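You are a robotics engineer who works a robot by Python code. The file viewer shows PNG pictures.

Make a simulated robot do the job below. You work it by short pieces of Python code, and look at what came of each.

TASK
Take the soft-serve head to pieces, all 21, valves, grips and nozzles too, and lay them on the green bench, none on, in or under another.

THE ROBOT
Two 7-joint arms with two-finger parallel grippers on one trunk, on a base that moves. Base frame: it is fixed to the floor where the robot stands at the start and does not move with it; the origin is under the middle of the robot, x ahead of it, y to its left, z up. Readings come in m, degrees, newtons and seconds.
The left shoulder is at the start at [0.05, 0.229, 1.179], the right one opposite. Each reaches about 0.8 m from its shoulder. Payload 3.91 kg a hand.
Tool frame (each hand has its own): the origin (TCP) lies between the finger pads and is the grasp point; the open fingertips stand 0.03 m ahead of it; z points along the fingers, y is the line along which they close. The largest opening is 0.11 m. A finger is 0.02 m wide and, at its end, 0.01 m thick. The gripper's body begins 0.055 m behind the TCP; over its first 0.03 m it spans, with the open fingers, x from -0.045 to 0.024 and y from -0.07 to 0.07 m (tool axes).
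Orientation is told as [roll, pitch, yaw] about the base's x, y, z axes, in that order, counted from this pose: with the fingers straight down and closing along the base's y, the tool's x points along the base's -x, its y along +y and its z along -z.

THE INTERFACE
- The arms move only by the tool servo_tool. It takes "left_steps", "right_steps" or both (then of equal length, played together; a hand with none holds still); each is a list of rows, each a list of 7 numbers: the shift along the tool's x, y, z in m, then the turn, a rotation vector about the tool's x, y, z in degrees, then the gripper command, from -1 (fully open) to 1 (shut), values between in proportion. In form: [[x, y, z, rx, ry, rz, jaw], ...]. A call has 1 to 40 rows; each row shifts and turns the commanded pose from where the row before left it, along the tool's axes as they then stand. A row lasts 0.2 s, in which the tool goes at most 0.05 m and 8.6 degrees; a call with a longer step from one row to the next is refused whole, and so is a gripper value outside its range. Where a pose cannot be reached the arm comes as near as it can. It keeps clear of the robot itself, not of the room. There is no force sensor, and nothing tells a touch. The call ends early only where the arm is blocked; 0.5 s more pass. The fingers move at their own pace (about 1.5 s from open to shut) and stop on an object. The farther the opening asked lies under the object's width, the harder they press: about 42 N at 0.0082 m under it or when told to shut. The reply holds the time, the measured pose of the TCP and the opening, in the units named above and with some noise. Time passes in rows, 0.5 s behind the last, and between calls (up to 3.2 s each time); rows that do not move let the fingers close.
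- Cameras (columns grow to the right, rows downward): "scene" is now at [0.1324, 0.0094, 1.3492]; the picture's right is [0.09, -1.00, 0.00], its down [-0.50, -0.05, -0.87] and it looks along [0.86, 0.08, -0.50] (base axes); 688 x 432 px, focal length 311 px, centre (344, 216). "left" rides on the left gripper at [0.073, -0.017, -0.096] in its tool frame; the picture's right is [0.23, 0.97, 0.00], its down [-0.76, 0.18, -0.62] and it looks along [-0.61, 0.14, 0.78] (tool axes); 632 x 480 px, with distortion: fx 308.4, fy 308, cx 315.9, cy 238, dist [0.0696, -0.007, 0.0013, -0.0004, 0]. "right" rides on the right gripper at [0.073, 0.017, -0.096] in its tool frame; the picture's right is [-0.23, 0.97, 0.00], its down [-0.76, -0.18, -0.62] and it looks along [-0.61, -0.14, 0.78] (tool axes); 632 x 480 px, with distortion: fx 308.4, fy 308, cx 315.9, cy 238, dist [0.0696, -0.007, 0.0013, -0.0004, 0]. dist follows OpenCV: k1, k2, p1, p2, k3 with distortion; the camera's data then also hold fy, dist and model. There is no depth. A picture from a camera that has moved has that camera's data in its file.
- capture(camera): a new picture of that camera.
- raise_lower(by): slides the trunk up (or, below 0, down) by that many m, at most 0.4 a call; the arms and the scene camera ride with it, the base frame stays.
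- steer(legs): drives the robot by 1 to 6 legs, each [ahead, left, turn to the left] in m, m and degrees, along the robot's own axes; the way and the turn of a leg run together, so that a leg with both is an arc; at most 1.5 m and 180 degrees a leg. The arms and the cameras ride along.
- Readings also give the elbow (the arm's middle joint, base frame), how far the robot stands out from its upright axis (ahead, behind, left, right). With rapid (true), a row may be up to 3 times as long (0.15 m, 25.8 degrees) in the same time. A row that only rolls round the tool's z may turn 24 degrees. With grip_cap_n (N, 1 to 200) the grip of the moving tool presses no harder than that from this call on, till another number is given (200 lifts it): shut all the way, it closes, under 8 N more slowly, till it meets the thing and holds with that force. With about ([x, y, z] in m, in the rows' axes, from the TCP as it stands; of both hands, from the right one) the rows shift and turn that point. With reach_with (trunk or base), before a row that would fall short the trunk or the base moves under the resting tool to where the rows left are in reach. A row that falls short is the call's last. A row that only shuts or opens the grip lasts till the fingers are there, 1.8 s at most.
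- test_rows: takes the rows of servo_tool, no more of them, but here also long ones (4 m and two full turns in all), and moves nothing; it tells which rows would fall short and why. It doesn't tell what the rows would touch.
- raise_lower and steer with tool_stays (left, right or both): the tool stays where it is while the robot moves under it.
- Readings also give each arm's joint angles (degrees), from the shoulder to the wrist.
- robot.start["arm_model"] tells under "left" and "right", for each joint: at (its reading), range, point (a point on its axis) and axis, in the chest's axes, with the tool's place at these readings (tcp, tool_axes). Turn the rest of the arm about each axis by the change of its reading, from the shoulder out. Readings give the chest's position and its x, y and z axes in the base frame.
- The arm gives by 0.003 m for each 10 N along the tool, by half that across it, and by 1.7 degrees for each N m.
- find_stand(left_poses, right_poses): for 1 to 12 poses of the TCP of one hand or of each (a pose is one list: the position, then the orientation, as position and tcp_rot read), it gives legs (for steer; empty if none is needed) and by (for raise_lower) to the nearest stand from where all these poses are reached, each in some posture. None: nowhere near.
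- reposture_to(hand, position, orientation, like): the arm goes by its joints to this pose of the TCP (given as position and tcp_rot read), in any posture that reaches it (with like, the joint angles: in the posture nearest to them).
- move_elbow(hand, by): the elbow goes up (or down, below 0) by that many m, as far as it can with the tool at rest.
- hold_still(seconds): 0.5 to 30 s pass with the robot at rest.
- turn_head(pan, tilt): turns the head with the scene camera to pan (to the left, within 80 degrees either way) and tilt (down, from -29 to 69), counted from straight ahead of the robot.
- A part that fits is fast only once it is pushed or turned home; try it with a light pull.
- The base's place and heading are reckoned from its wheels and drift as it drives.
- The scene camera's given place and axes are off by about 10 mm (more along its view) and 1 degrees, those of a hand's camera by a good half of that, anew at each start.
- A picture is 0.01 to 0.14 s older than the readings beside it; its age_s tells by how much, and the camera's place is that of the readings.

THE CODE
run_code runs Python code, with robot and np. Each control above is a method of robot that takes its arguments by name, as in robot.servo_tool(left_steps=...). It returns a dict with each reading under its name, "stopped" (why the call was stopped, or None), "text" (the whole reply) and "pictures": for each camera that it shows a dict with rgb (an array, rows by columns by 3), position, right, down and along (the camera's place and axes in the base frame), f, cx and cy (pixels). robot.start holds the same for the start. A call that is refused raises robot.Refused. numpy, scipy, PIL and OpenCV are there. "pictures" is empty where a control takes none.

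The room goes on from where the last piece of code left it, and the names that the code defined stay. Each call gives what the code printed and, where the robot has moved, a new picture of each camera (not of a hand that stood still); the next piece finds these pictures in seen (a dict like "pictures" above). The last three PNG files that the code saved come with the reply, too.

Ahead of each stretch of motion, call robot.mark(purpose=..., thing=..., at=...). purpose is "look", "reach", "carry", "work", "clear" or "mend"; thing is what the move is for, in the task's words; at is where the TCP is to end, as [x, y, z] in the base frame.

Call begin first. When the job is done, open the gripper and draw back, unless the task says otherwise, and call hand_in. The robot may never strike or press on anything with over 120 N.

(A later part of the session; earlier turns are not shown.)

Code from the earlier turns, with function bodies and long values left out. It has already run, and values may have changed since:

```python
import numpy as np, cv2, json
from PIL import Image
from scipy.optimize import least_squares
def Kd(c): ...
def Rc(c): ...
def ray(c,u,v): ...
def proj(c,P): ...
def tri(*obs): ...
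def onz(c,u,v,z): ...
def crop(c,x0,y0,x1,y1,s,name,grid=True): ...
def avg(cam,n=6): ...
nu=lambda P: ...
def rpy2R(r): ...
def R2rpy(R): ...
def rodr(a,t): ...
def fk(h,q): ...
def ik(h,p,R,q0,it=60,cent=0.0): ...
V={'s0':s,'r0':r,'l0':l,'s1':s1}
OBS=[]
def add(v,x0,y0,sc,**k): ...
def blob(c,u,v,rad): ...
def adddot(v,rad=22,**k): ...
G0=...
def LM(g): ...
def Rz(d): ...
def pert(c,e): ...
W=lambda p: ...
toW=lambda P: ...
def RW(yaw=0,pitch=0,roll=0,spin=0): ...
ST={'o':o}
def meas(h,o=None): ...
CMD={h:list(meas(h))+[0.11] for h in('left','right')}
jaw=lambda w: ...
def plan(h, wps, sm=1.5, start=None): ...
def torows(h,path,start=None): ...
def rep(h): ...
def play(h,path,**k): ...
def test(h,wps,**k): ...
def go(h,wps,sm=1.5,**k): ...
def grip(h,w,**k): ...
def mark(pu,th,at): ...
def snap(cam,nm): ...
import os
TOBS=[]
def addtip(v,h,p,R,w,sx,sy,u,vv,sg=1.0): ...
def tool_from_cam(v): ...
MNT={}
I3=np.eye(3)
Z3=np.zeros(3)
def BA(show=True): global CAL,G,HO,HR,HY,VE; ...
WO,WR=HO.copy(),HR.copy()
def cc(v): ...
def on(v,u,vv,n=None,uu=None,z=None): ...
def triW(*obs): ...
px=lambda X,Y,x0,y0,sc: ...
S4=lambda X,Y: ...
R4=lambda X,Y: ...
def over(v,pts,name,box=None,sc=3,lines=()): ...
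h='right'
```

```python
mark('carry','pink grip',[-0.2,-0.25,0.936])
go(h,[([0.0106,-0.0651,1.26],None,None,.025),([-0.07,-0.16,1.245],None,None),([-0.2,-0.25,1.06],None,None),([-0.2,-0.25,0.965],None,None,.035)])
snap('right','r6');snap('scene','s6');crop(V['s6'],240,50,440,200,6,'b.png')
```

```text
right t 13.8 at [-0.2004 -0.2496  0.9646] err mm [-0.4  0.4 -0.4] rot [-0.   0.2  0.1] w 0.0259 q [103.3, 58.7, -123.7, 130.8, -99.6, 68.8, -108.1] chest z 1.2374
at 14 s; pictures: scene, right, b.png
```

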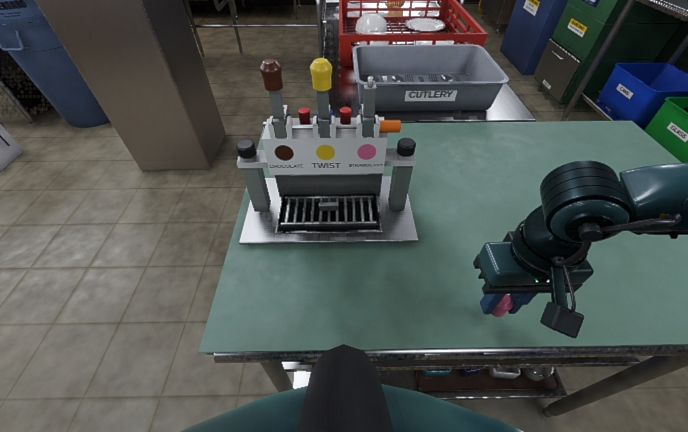

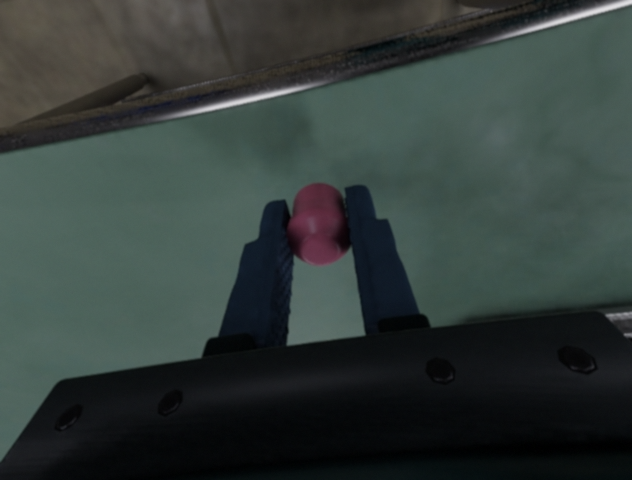

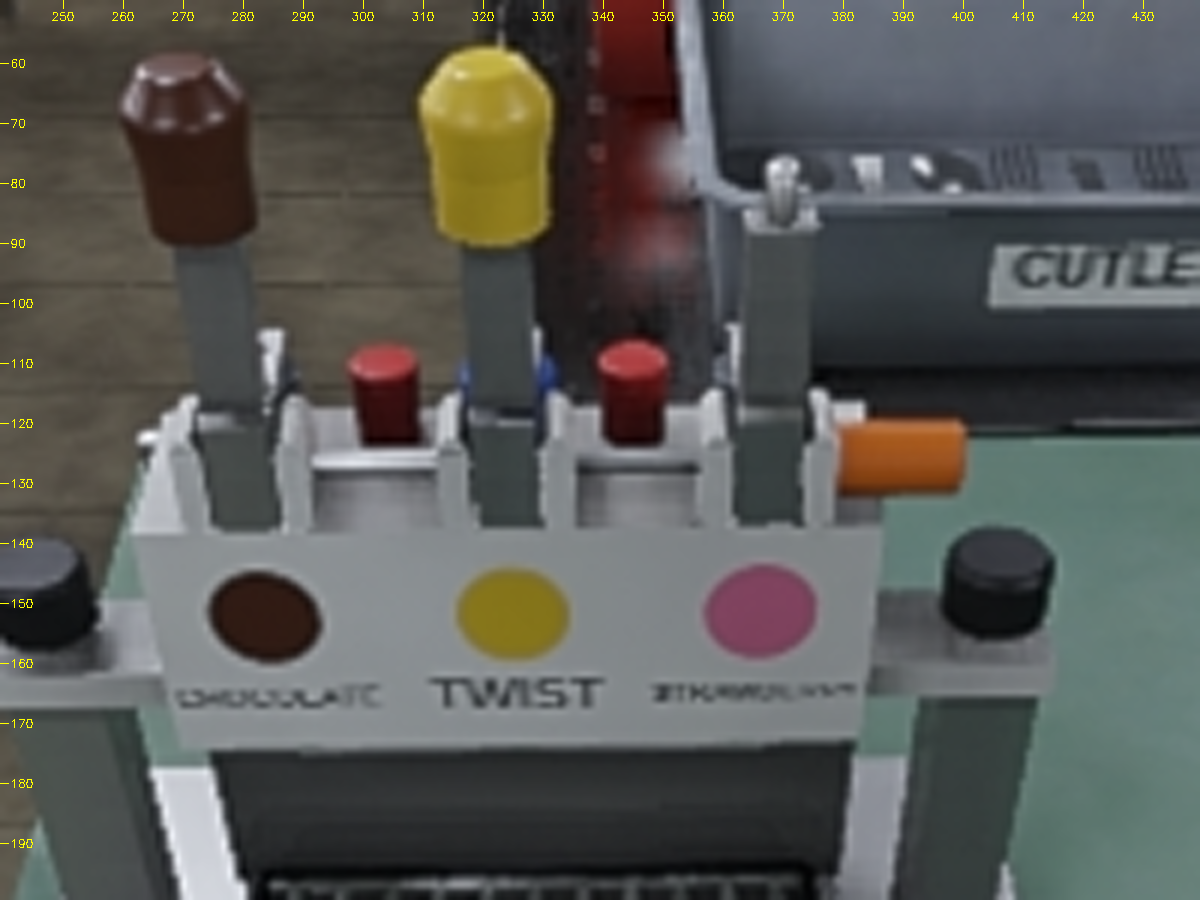

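```python
go(h,[([-0.2,-0.25,0.940],None,None,.02),([-0.2,-0.25,0.9325],None,None,.006)],sm=1)
snap('right','r7');print(np.abs(V['r7']['rgb'][180:270,280:360].astype(float)-V['r6']['rgb'][180:270,280:360]).mean())
crop(V['r6'],250,160,390,290,4,'a.png');crop(V['r7'],250,160,390,290,4,'b.png')
def cat(ns,name):
    ims=[np.array(Image.open(x)) for x in ns];H=max(i.shape[0] for i in ims)
    A=np.hstack([np.pad(i,((0,H-i.shape[0]),(0,4),(0,0))) for i in ims])
    for x in ns:os.remove(x)
    Image.fromarray(A).save(name)
cat(['a.png','b.png'],'c.png')
```

```text
right t 14.8 at [-0.2004 -0.2494  0.9338] err mm [-0.4  0.6  1.3] rot [-0.1 -0.1  0.1] w 0.0259 q [98.6, 56.9, -125.2, 128.6, -104.6, 65.5, -106.6] chest z 1.2374 
10.580416666666666
at 15 s; pictures: scene, right, c.png
```

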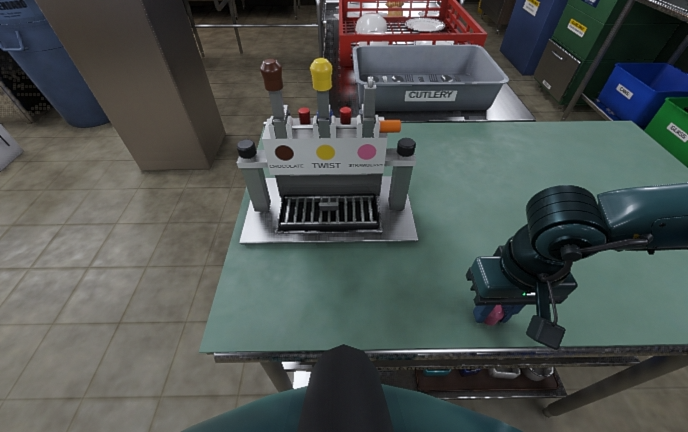

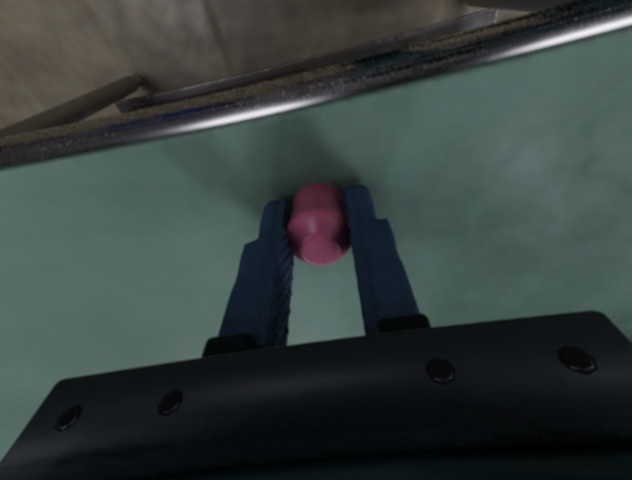

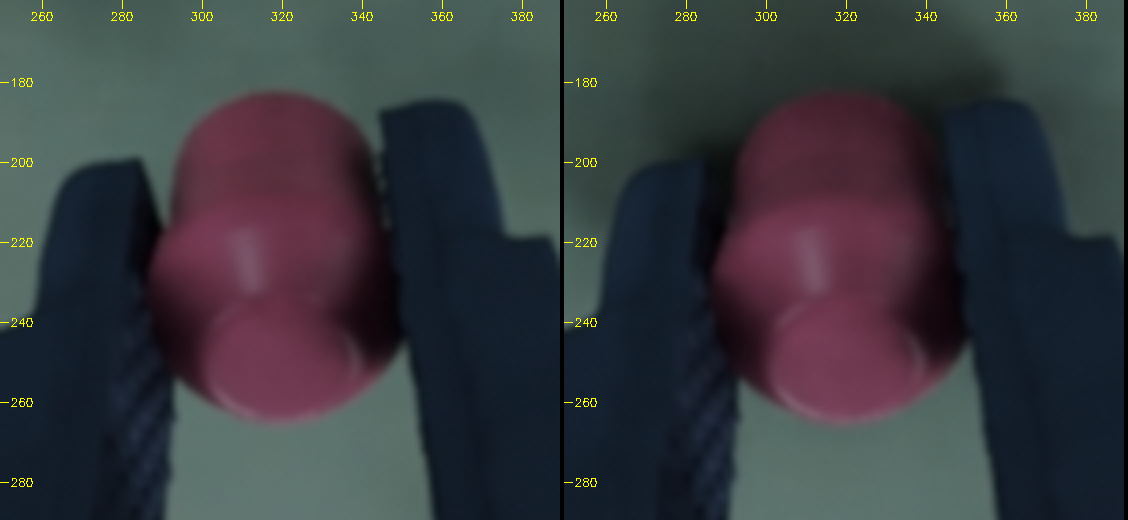

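```python
ZB=0.899
def at(h): return toW(CMD[h][0])
mark('clear','pink grip',[-0.2,-0.25,1.0])
grip(h,0.046)
mark('reach','yellow grip',[0.0106,0,1.205])
go(h,[([-0.2,-0.25,1.02],None,None),([-0.09,-0.11,1.255],None,None),([0.0106,0,1.262],None,None),([0.0106,0,1.205],None,None,.022)])
grip(h,0)
mark('work','yellow grip',[0.0106,0,1.222])
go(h,[([0.0106,0,1.222],None,None,.008)],sm=1)
snap('right','r8');snap('scene','s8');crop(V['s8'],250,20,440,170,6,'b.png')
```

```text
right t 15.8 at [-0.201  -0.2484  0.934 ] err mm [-1.   1.6  1.5] rot [-0.1 -0.   0.1] w 0.0459 q [98.5, 56.9, -125.2, 128.6, -104.7, 65.4, -106.5] chest z 1.2373 
right t 19.6 at [0.0113 0.0002 1.2047] err mm [ 0.7  0.2 -0.3] rot [-0.1 -0.   0.1] w 0.0459 q [112.8, -2.6, -101.2, 49.0, -65.1, 96.2, -129.3] chest z 1.2383 
right t 20.8 at [0.0113 0.0007 1.2047] err mm [ 0.7  0.7 -0.3] rot [-0.1 -0.   0.1] w 0.026 q [112.8, -2.6, -101.2, 48.9, -65.1, 96.2, -129.3] chest z 1.2383 
right t 22.3 at [0.0101 0.0002 1.2212] err mm [-0.5  0.2 -0.8] rot [-0.1 -0.   0.1] w 0.026 q [114.1, -3.3, -100.4, 46.7, -64.6, 98.3, -130.3] chest z 1.2383
at 22 s; pictures: scene, right, b.png
```

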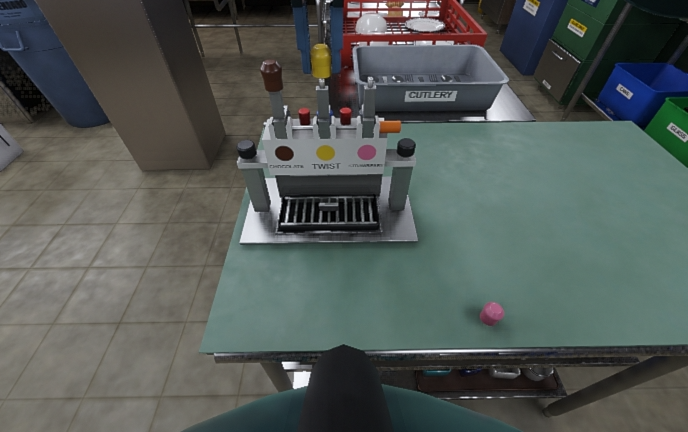

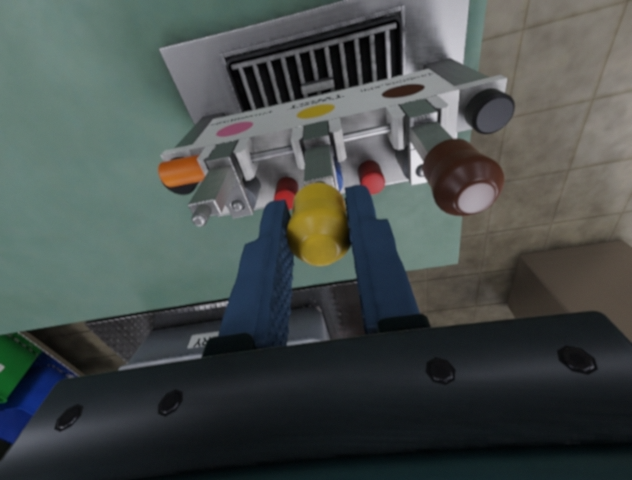

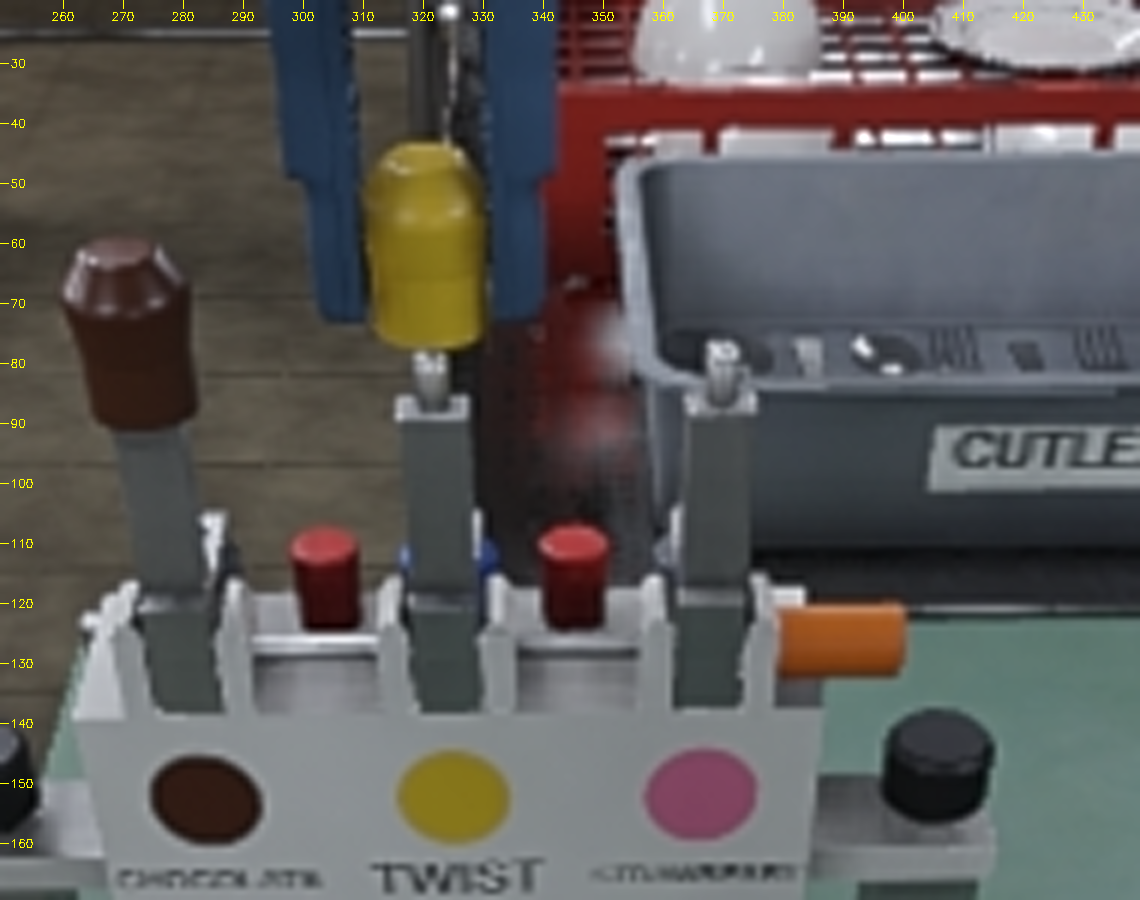

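```python
crop(V['r8'],150,100,310,240,8,'a.png');crop(V['r8'],330,50,520,220,6,'b.png')
crop(V['s0'],320,175,420,250,11,'c.png')
```

```text
at 22 s; pictures: a.png, b.png, c.png
```

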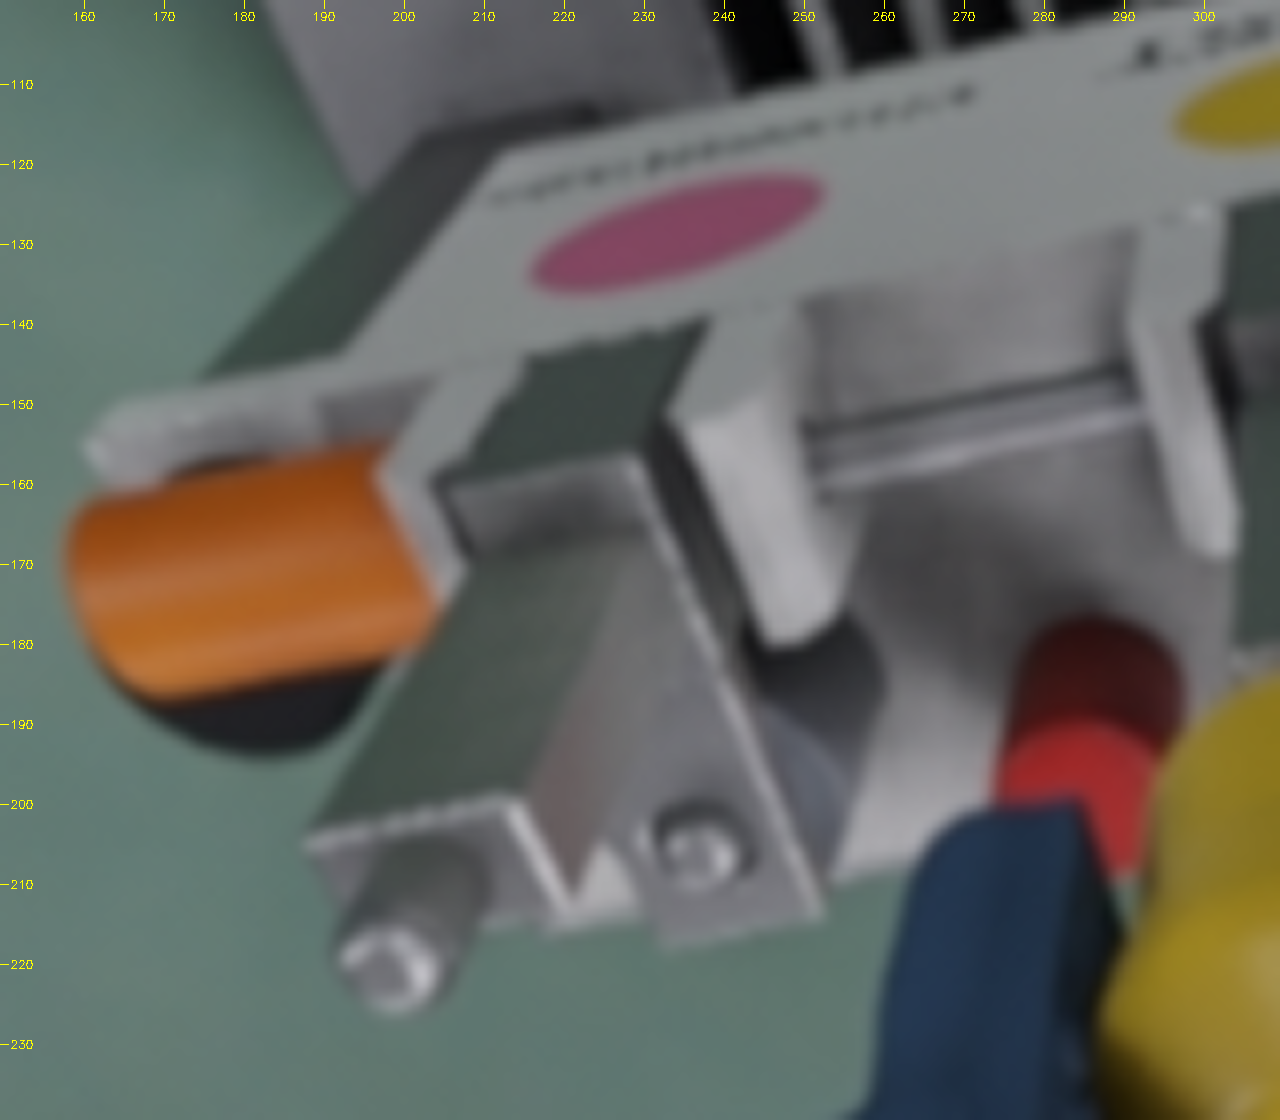

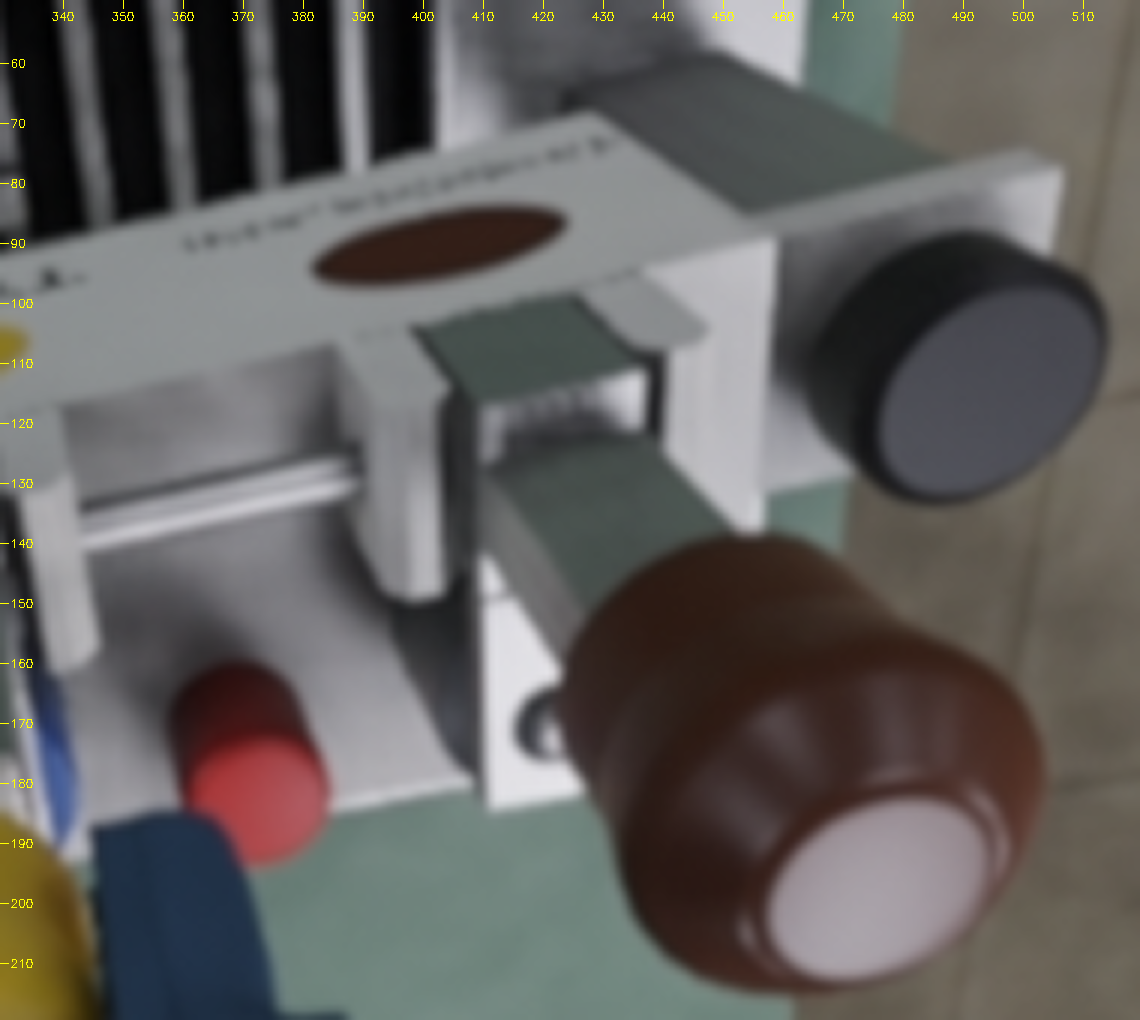

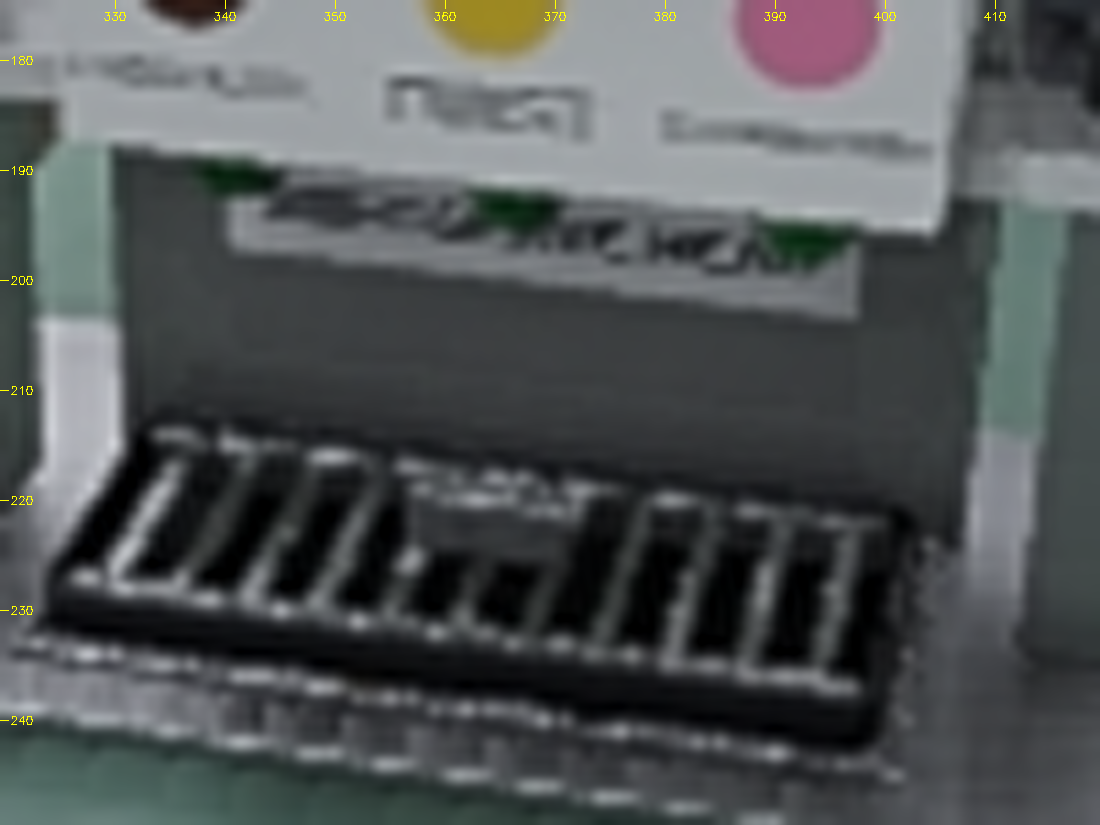

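```python
def play2(pl,pr,**k):
    n=max(len(pl),len(pr));pl=pl+[pl[-1]]*(n-len(pl));pr=pr+[pr[-1]]*(n-len(pr))
    for i in range(0,n,40):
        a_,b_=pl[i:i+40],pr[i:i+40]
        o=robot.servo_tool(left_steps=torows('left',a_),right_steps=torows('right',b_),**k);ST['o']=o
        CMD['left']=list(a_[-1]);CMD['right']=list(b_[-1]);rep('left');rep('right')
        if o['stopped']:
            print(o['text'])
            for h in('left','right'):CMD[h]=list(meas(h))+[CMD[h][2]]
            raise RuntimeError('stopped')
mark('carry','yellow grip',[-0.2,-0.31,0.9335])
go(h,[([0.0106,0,1.25],None,None,.03),([-0.08,-0.09,1.245],None,None),([-0.2,-0.31,1.05],None,None),([-0.2,-0.31,0.95],None,None,.035),([-0.2,-0.31,0.9335],None,None,.007)])
mark('clear','yellow grip',[-0.2,-0.31,1.0])
grip(h,0.044)
wr=[([-0.2,-0.31,1.01],None,None),([-0.10,-0.26,1.17],RW(-90,25),0.04)]
wl=[([-0.02,0.075,1.32],RW(),0.05),([0.0106,0.065,1.25],None,0.046,.03)]
test('right',wr);test('left',wl)
```

```text
right t 26.4 at [-0.1996 -0.3112  0.9332] err mm [ 0.4 -1.2 -0.3] rot [-0.1 -0.1 -0. ] w 0.026 q [96.1, 70.3, -122.3, 127.4, -105.3, 67.9, -120.4] chest z 1.2395 
right t 27.2 at [-0.201  -0.309   0.9334] err mm [-1.   1.  -0.1] rot [-0.1 -0.1 -0. ] w 0.0439 q [96.0, 70.3, -122.4, 127.4, -105.5, 67.8, -120.3] chest z 1.2395 
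16 rows: every row is in reach
9 rows: every row is in reach
at 27 s; pictures: scene, right
```

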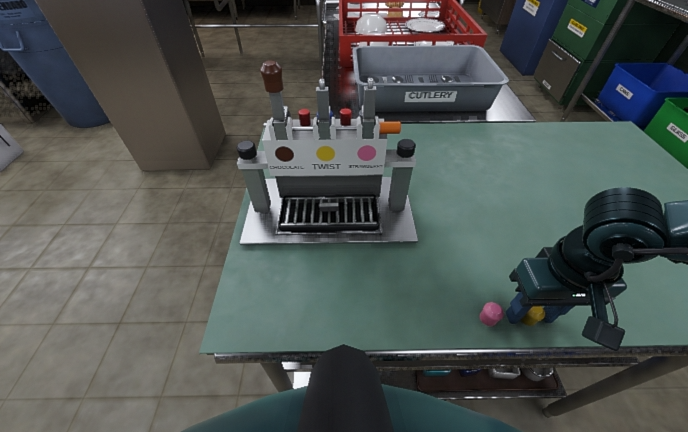

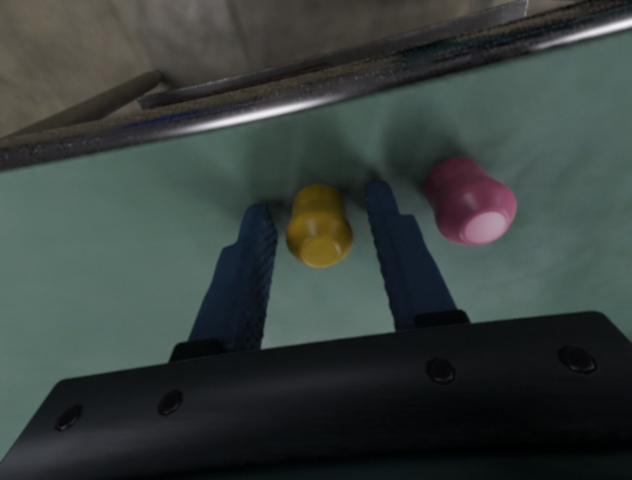

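```python
wr=[([-0.2,-0.31,1.01],None,None),([0.011,-0.20,1.17],RW(-90,45),0.04)]
test('right',wr)
mark('reach','brown grip',[0.0106,0.065,1.205])
play2(plan('left',wl),plan('right',wr))
snap('right','r9');snap('left','l9');snap('scene','s9')
L=LM(G);over('l9',list(L.values()),'a.png',(100,20,450,300),3);over('r9',list(L.values()),'b.png',(200,0,460,220),4)
```

```text
16 rows: every row is in reach
left t 30.8 at [0.0105 0.0655 1.2505] err mm [-0.1  0.5  0.5] rot [0.2 0.1 0.1] w 0.0462 q [124.9, 12.0, -115.1, 60.4, -52.8, 94.0, -138.0] chest z 1.2403 
right t 30.8 at [ 0.0096 -0.1999  1.1696] err mm [-1.4  0.1 -0.4] rot [0.  0.1 0. ] w 0.0403 q [105.3, 47.2, -102.8, 77.9, -38.8, 70.1, -67.2] chest z 1.2403
at 31 s; pictures: scene, right, left, a.png, b.png
```

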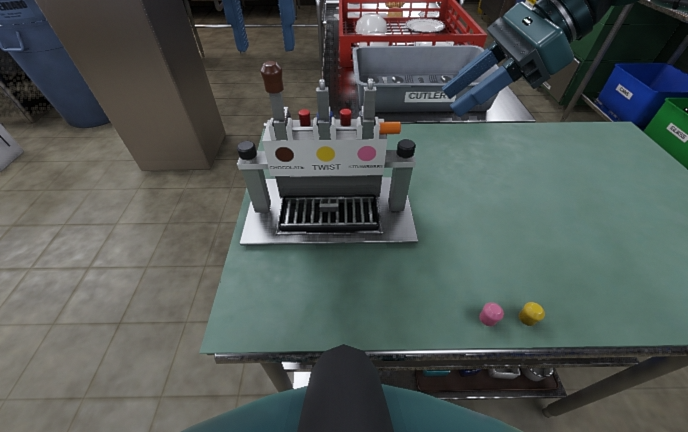

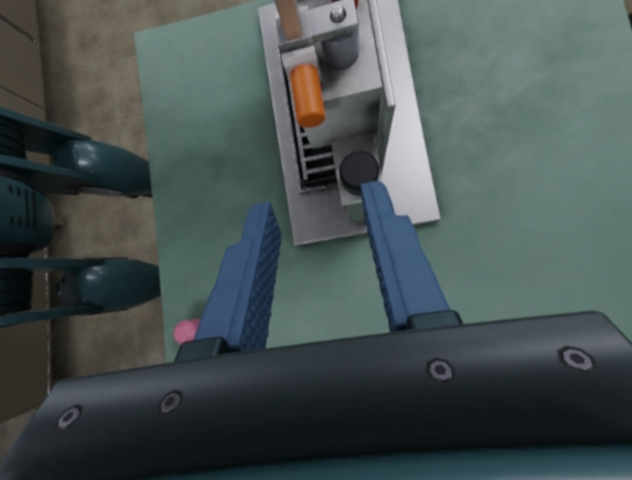

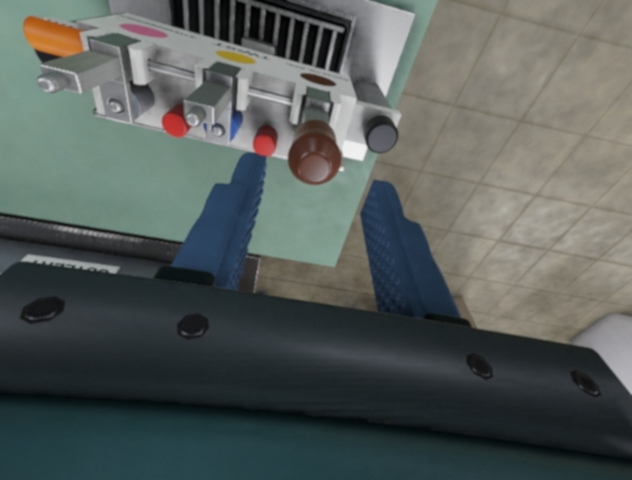

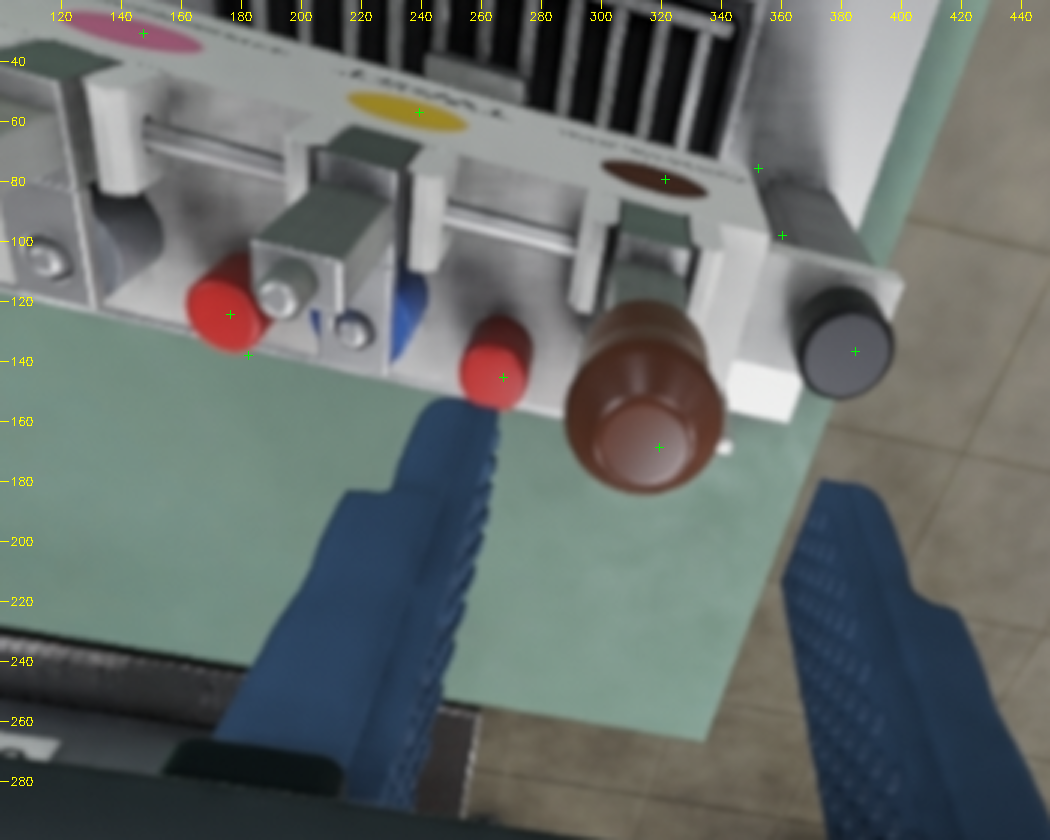

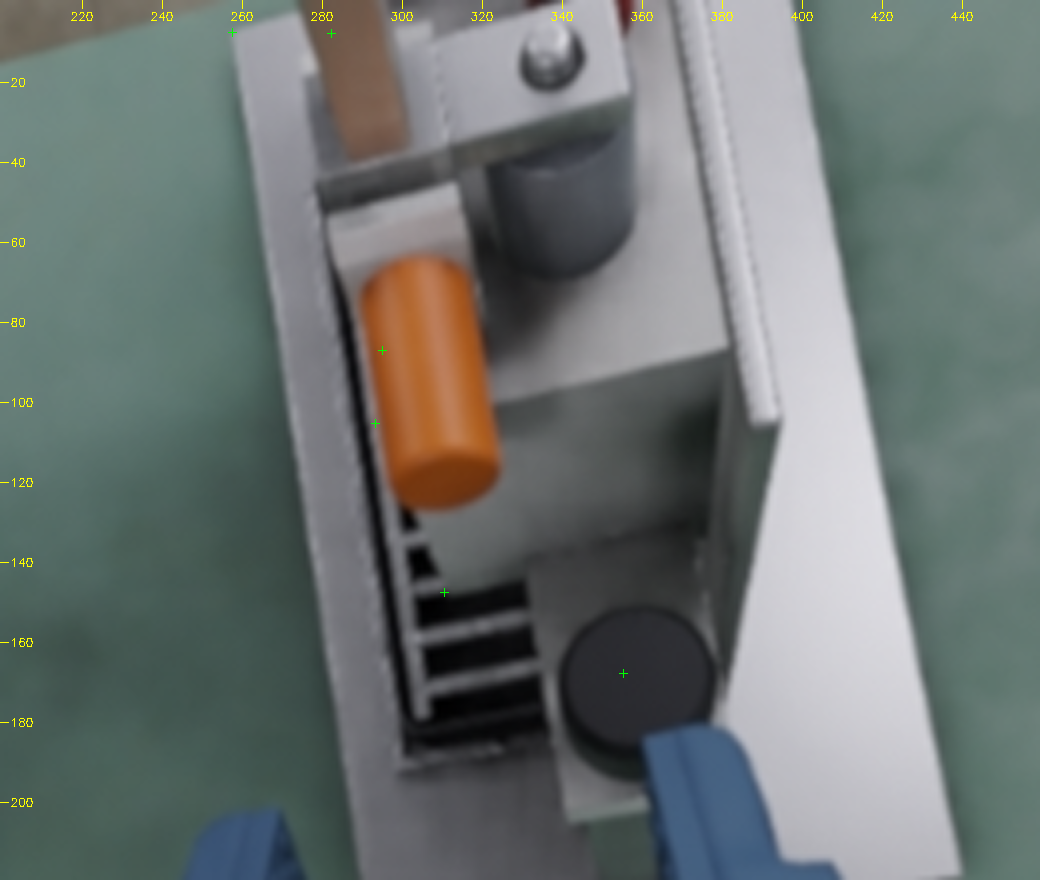

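```python
add('l9',100,20,3,gL=(643,443),rL=(494,378),rR=(221,317),nL=(845,352),fTL=(770,233))
adddot('l9',rad=32,dR=(144,30),dC=(236,57),dL=(318,79))
add('r9',200,0,4,pL=(236,30),fBR=(445,590),nR=(638,678))
add('r9',0.5,0.5,1,pR=(294,245))
add('r8',150,100,8,fBR=(503,150));add('r8',330,50,6,fBL=(592,110),fTL=(777,237),nL=(992,388),rL=(260,800),gL=(876,888))
adddot('r8',rad=30,dR=(234,128),dC=(315,111),dL=(402,90))
BA()
```

```text
l9 dR (144, 30) 143.34 30.15
l9 dC (236, 57) 235.16 56.81
l9 dL (318, 79) 317.64 79.29
r8 dR (234, 128) 234.16 128.68
r8 dC (315, 111) 315.07 111.0
r8 dL (402, 90) 402.69 90.56
cost 50.17536507190191 137
s [0.0014 0.004  0.0153 0.0696 0.5764 0.9352] [0.0018 0.002  0.0014 0.202  0.1855 0.1347]
r [-0.0027 -0.0042  0.0002  0.4855  0.8772 -0.7028] [0.0003 0.0006 0.001  0.0956 0.0921 0.1128]
l [-0.0008  0.0021  0.0034 -0.76   -0.3037 -0.0261] [0.0004 0.0007 0.001  0.1289 0.1213 0.1198]
head [0.806  0.0122 0.    ] -11.28503943376365 in W [ 0.0009 -0.0004  0.    ] [0.0006 0.0004 0.1267] drift [-0.0015 -0.0034  0.4128]
{'du': (0.065, 0.0002), 'zd': (1.0687, 0.001), 'w': (0.0949, 0.0003), 'zb': (1.0244, 0.0011), 'zt': (1.0947, 0.001), 'pn': (-0.0524, 0.0005), 'pw': (0.1648, 0.0005), 'pz': (0.9078, 0.0015), 'nn': (0.0356, 0.0004), 'nw': (0.1349, 0.0004), 'nz': (1.0604, 0.0011), 'rn': (0.0434, 0.0005), 'rw': (0.0327, 0.0002), 'rz': (1.1168, 0.0011), 'gn': (0.0101, 0.0004), 'gz': (1.2037, 0.001), 'fx': (0.0094, 0.0002), 'fz': (0.0299, 0.0008), 'fy': (0.0007, 0.0003), 'fz2': (-0.0001, 0.0004)}
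[('r4', 'nR', array([-1. ,  1.6])), ('lT', (0.11, -1, -1), array([0.1, 1.6]))]
at 31 s; pictures: none, as the robot has not moved
```

```python
WO,WR=HO.copy(),HR.copy()
h='left'
go(h,[([0.0101,0.065,1.2045],RW(),0.046,.02)])
grip(h,0)
mark('work','brown grip',[0.0101,0.065,1.222])
go(h,[([0.0101,0.065,1.222],None,None,.008)],sm=1)
snap('left','l10');snap('scene','s10');crop(V['s10'],230,20,420,170,6,'b.png')
```

```text
left t 32.0 at [0.0102 0.0648 1.2042] err mm [ 0.1 -0.2 -0.3] rot [0.3 0.1 0.1] w 0.0462 q [122.6, 13.4, -117.5, 66.1, -53.8, 87.8, -136.0] chest z 1.2385 
left t 32.8 at [0.0103 0.065  1.2046] err mm [ 0.2 -0.   0.1] rot [0.2 0.1 0.1] w 0.0261 q [122.6, 13.5, -117.5, 66.0, -53.8, 87.8, -136.0] chest z 1.2384 
left t 34.0 at [0.009  0.0648 1.2235] err mm [-1.1 -0.2  1.5] rot [0.2 0.1 0.1] w 0.026 q [123.6, 12.9, -116.5, 64.0, -53.3, 90.2, -136.7] chest z 1.2385
at 34 s; pictures: scene, left, b.png
```

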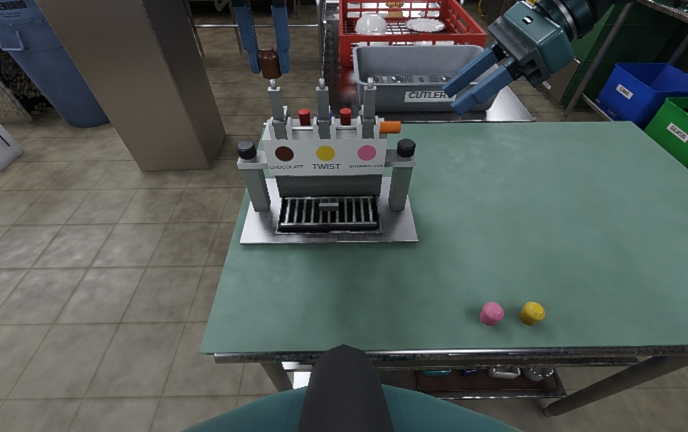

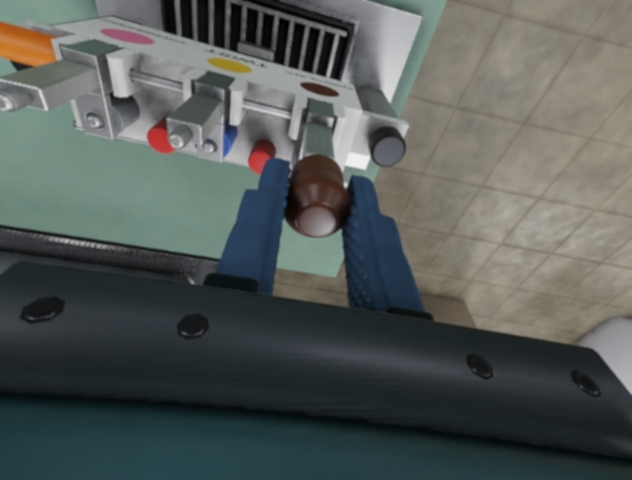

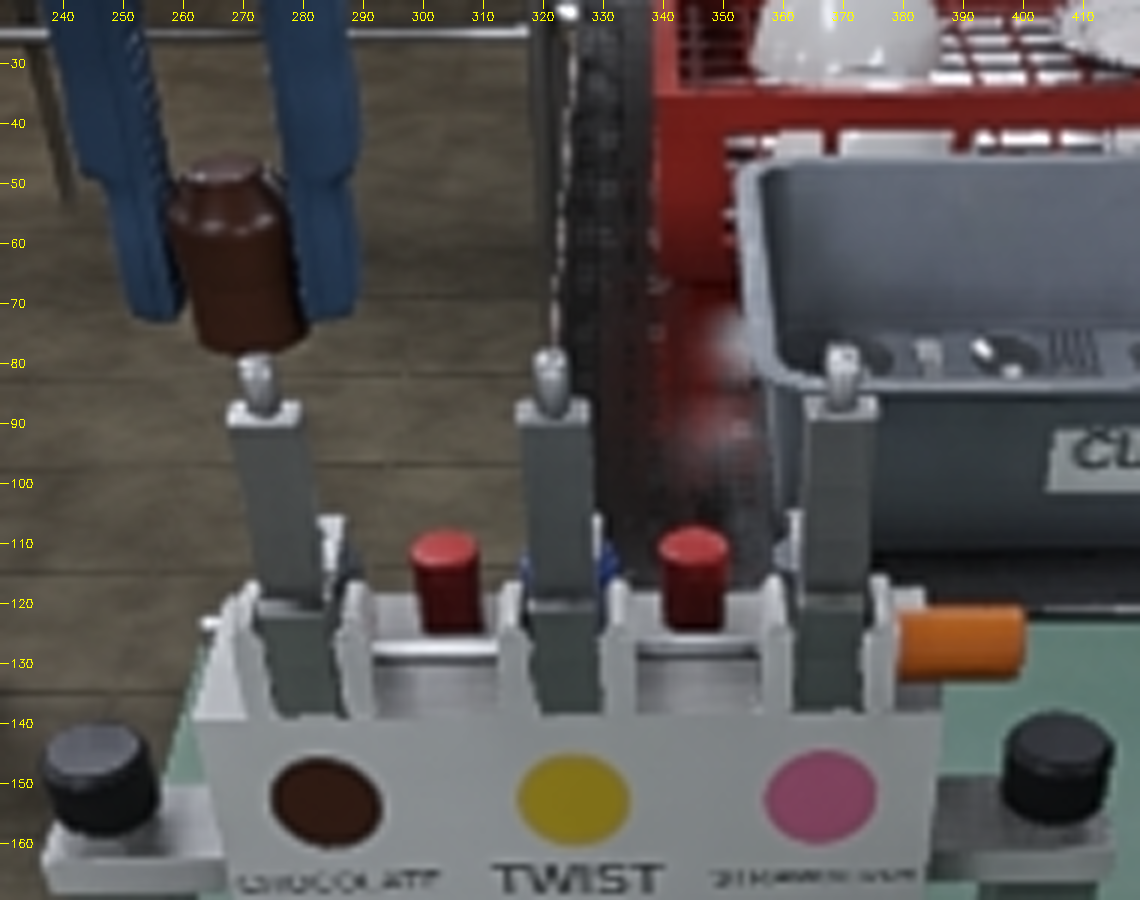

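```python
mark('carry','brown grip',[-0.2,0.14,0.9335])
go(h,[([0.0101,0.065,1.25],None,None,.03),([-0.08,0.10,1.24],None,None),([-0.2,0.14,1.05],None,None),([-0.2,0.14,0.95],None,None,.035),([-0.2,0.14,0.9335],None,None,.007)])
mark('clear','brown grip',[-0.2,0.14,1.0])
grip(h,0.044)
R9=lambda X,Y:px(X,Y,200,0,4);S10=lambda X,Y:px(X,Y,230,20,6);R8a=lambda X,Y:px(X,Y,150,100,8);L9=lambda X,Y:px(X,Y,100,20,3)
print('knob end',triW(('r9',*R9(446,481)),('s10',*S10(1022,641))))
print('knob sides',on('r9',*R9(391,490),z=1.1075),on('r9',*R9(501,470),z=1.1075),'inner',on('r9',*R9(415,258),n=.011))
print('valve stud',triW(('r9',*R9(551,48)),('r8',*R8a(700,857)),('l9',*L9(45,262))))
print('toe far corner R',triW(('r9',*R9(630,92)),('r8',*R8a(660,946))),'hub front corner R',triW(('r9',*R9(316,182)),('r8',*R8a(443,488))))
print('bar top corners',triW(('r8',*R8a(305,843)),('s10',*S10(877,418))),triW(('r8',*R8a(510,797)),('s10',*S10(806,419))),'stud',triW(('r8',*R8a(388,968)),('s10',*S10(842,353))))
print('bar back',on('r8',*R8a(568,915),z=1.167))
print('toe underside',on('r9',*R9(615,132),uu=-.073),on('r9',*R9(452,172),uu=-.073))
print('cheek top',triW(('r9',*R9(328,222)),('r8',*R8a(378,478))),on('r9',*R9(455,185),z=1.12))
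print('body back corner',on('r9',*R9(727,347),z=1.0947),'wall',on('r9',*R9(752,422),z=1.095),on('r9',*R9(781,418),z=1.095),on('r9',*R9(752,422),uu=-.1),on('r9',*R9(781,418),uu=-.1))
print('valve base',on('r9',*R9(562,277),z=1.0947),on('r9',*R9(634,205),z=1.0947),on('r9',*R9(494,215),z=1.0947))
print('ear',on('r9',*R9(527,560),uu=-.095),on('r9',*R9(700,520),uu=-.095),on('r9',*R9(570,822),z=1.042))
print('plate back',on('r9',440,219,z=.9075))
```

```text
left t 37.5 at [-0.2007  0.1411  0.9358] err mm [-0.7  1.1  2.3] rot [0.2 0.1 0.1] w 0.026 q [99.8, 41.9, -126.0, 126.9, -102.5, 62.5, -94.2] chest z 1.2402 
left t 38.2 at [-0.2006  0.1412  0.9358] err mm [-0.6  1.2  2.3] rot [0.2 0.1 0.1] w 0.0437 q [99.8, 42.0, -126.0, 126.9, -102.6, 62.5, -94.2] chest z 1.2402 
knob end (array([ 0.0105, -0.1143,  1.1078]), [array([ 0. , -0.1]), array([0., 0.])])
knob sides [ 0.0017 -0.1136  1.1075] [ 0.019  -0.1144  1.1075] inner [ 0.011  -0.0755  1.1047]
valve stud (array([ 0.0367, -0.0655,  1.1252]), [array([ 0.9, -0.9]), array([-0.2, -0.4]), array([-0.2, -0.5])])
toe far corner R (array([ 0.0462, -0.0735,  1.1233]), [array([ 0.5, -0.5]), array([-0.3, -0.4])]) hub front corner R (array([ 0.0003, -0.0738,  1.1229]), [array([ 0.4, -0.4]), array([-0.4, -0.4])])
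bar top corners (array([ 0.0067, -0.0732,  1.1678]), [array([ 0.2, -0.2]), array([ 0.1, -0.1])]) (array([ 0.0056, -0.0573,  1.1685]), [array([ 0.8, -0.5]), array([ 0.3, -0.2])]) stud (array([ 0.01  , -0.0646,  1.1811]), [array([ 0., -0.]), array([ 0., -0.])])
bar back [ 0.0165 -0.0586  1.167 ]
toe underside [ 0.0437 -0.073   1.1161] [ 0.0194 -0.073   1.1169]
cheek top (array([-0.    , -0.0792,  1.1211]), [array([-0.8,  0.7]), array([0.7, 0.8])]) [ 0.0197 -0.0775  1.12  ]
body back corner [ 0.0573 -0.0962  1.0947] wall [ 0.059  -0.1095  1.095 ] [ 0.0634 -0.11    1.095 ] [ 0.0621 -0.1     1.0769] [ 0.0671 -0.1     1.076 ]
valve base [ 0.0336 -0.0777  1.0947] [ 0.0469 -0.0688  1.0947] [ 0.0243 -0.0642  1.0947]
ear [ 0.0187 -0.095   1.0318] [ 0.0558 -0.095   1.0325] [ 0.0187 -0.1558  1.042 ]
plate back [ 0.1252 -0.164   0.9075]
at 38 s; pictures: scene, left
```

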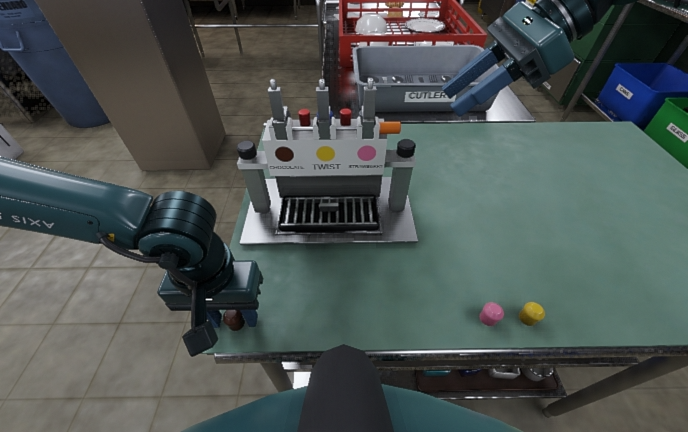

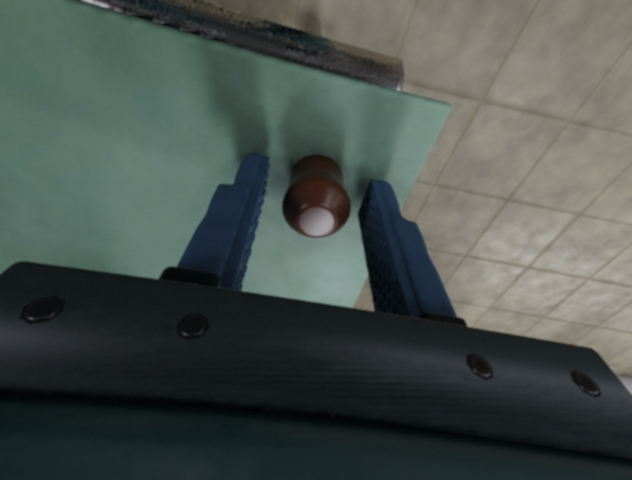

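```python
def tcp(tip,R): return np.array(tip,float)-0.03*(R[:,2]@WR)
wl=[([-0.2,0.14,1.0],None,None,.035),([-0.14,0.22,1.03],RW(-35,-40),None)]
test('left',wl);go('left',wl)
h='right';Rp=RW(-90,45);g=tcp([0.0104,-0.092,1.1065],Rp);print(g)
mark('reach','pivot pin',g)
go(h,[(g+[0,-0.03,0.025],Rp,0.034,.035),(g,None,None,.018)])
grip(h,0)
mark('work','pivot pin',g+[0,-.012,0])
go(h,[(g+[0,-.012,0],None,None,.005)],sm=1)
snap('right','r11');snap('scene','s11');snap('left','l11');crop(V['s11'],240,50,460,190,5,'b.png');crop(V['l11'],130,100,460,340,3,'a.png')
```

```text
11 rows: every row is in reach
left t 41.0 at [-0.1397  0.2221  1.0327] err mm [0.3 2.1 2.7] rot [0.1 0.  0.2] w 0.0437 q [108.8, 84.3, -124.5, 136.9, -118.3, 41.0, -152.2] chest z 1.2399 
[ 0.0104 -0.1132  1.1277]
right t 42.5 at [ 0.011  -0.1134  1.1271] err mm [ 0.6 -0.2 -0.6] rot [-0.2  0.3  0.1] w 0.0341 q [101.8, 38.4, -104.5, 81.0, -40.8, 58.4, -62.1] chest z 1.2399 
right t 43.3 at [ 0.0108 -0.1133  1.127 ] err mm [ 0.4 -0.1 -0.7] rot [-0.1 -0.3  0.1] w 0.0164 q [101.9, 38.6, -104.5, 81.4, -41.1, 57.9, -62.2] chest z 1.2399 
right t 44.4 at [ 0.0102 -0.1254  1.1278] err mm [-0.2 -0.2  0.1] rot [-0.2 -0.3  0. ] w 0.0164 q [101.7, 40.0, -104.2, 81.4, -41.1, 59.0, -63.1] chest z 1.2399
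at 44 s; pictures: scene, right, left, b.png, a.png
```

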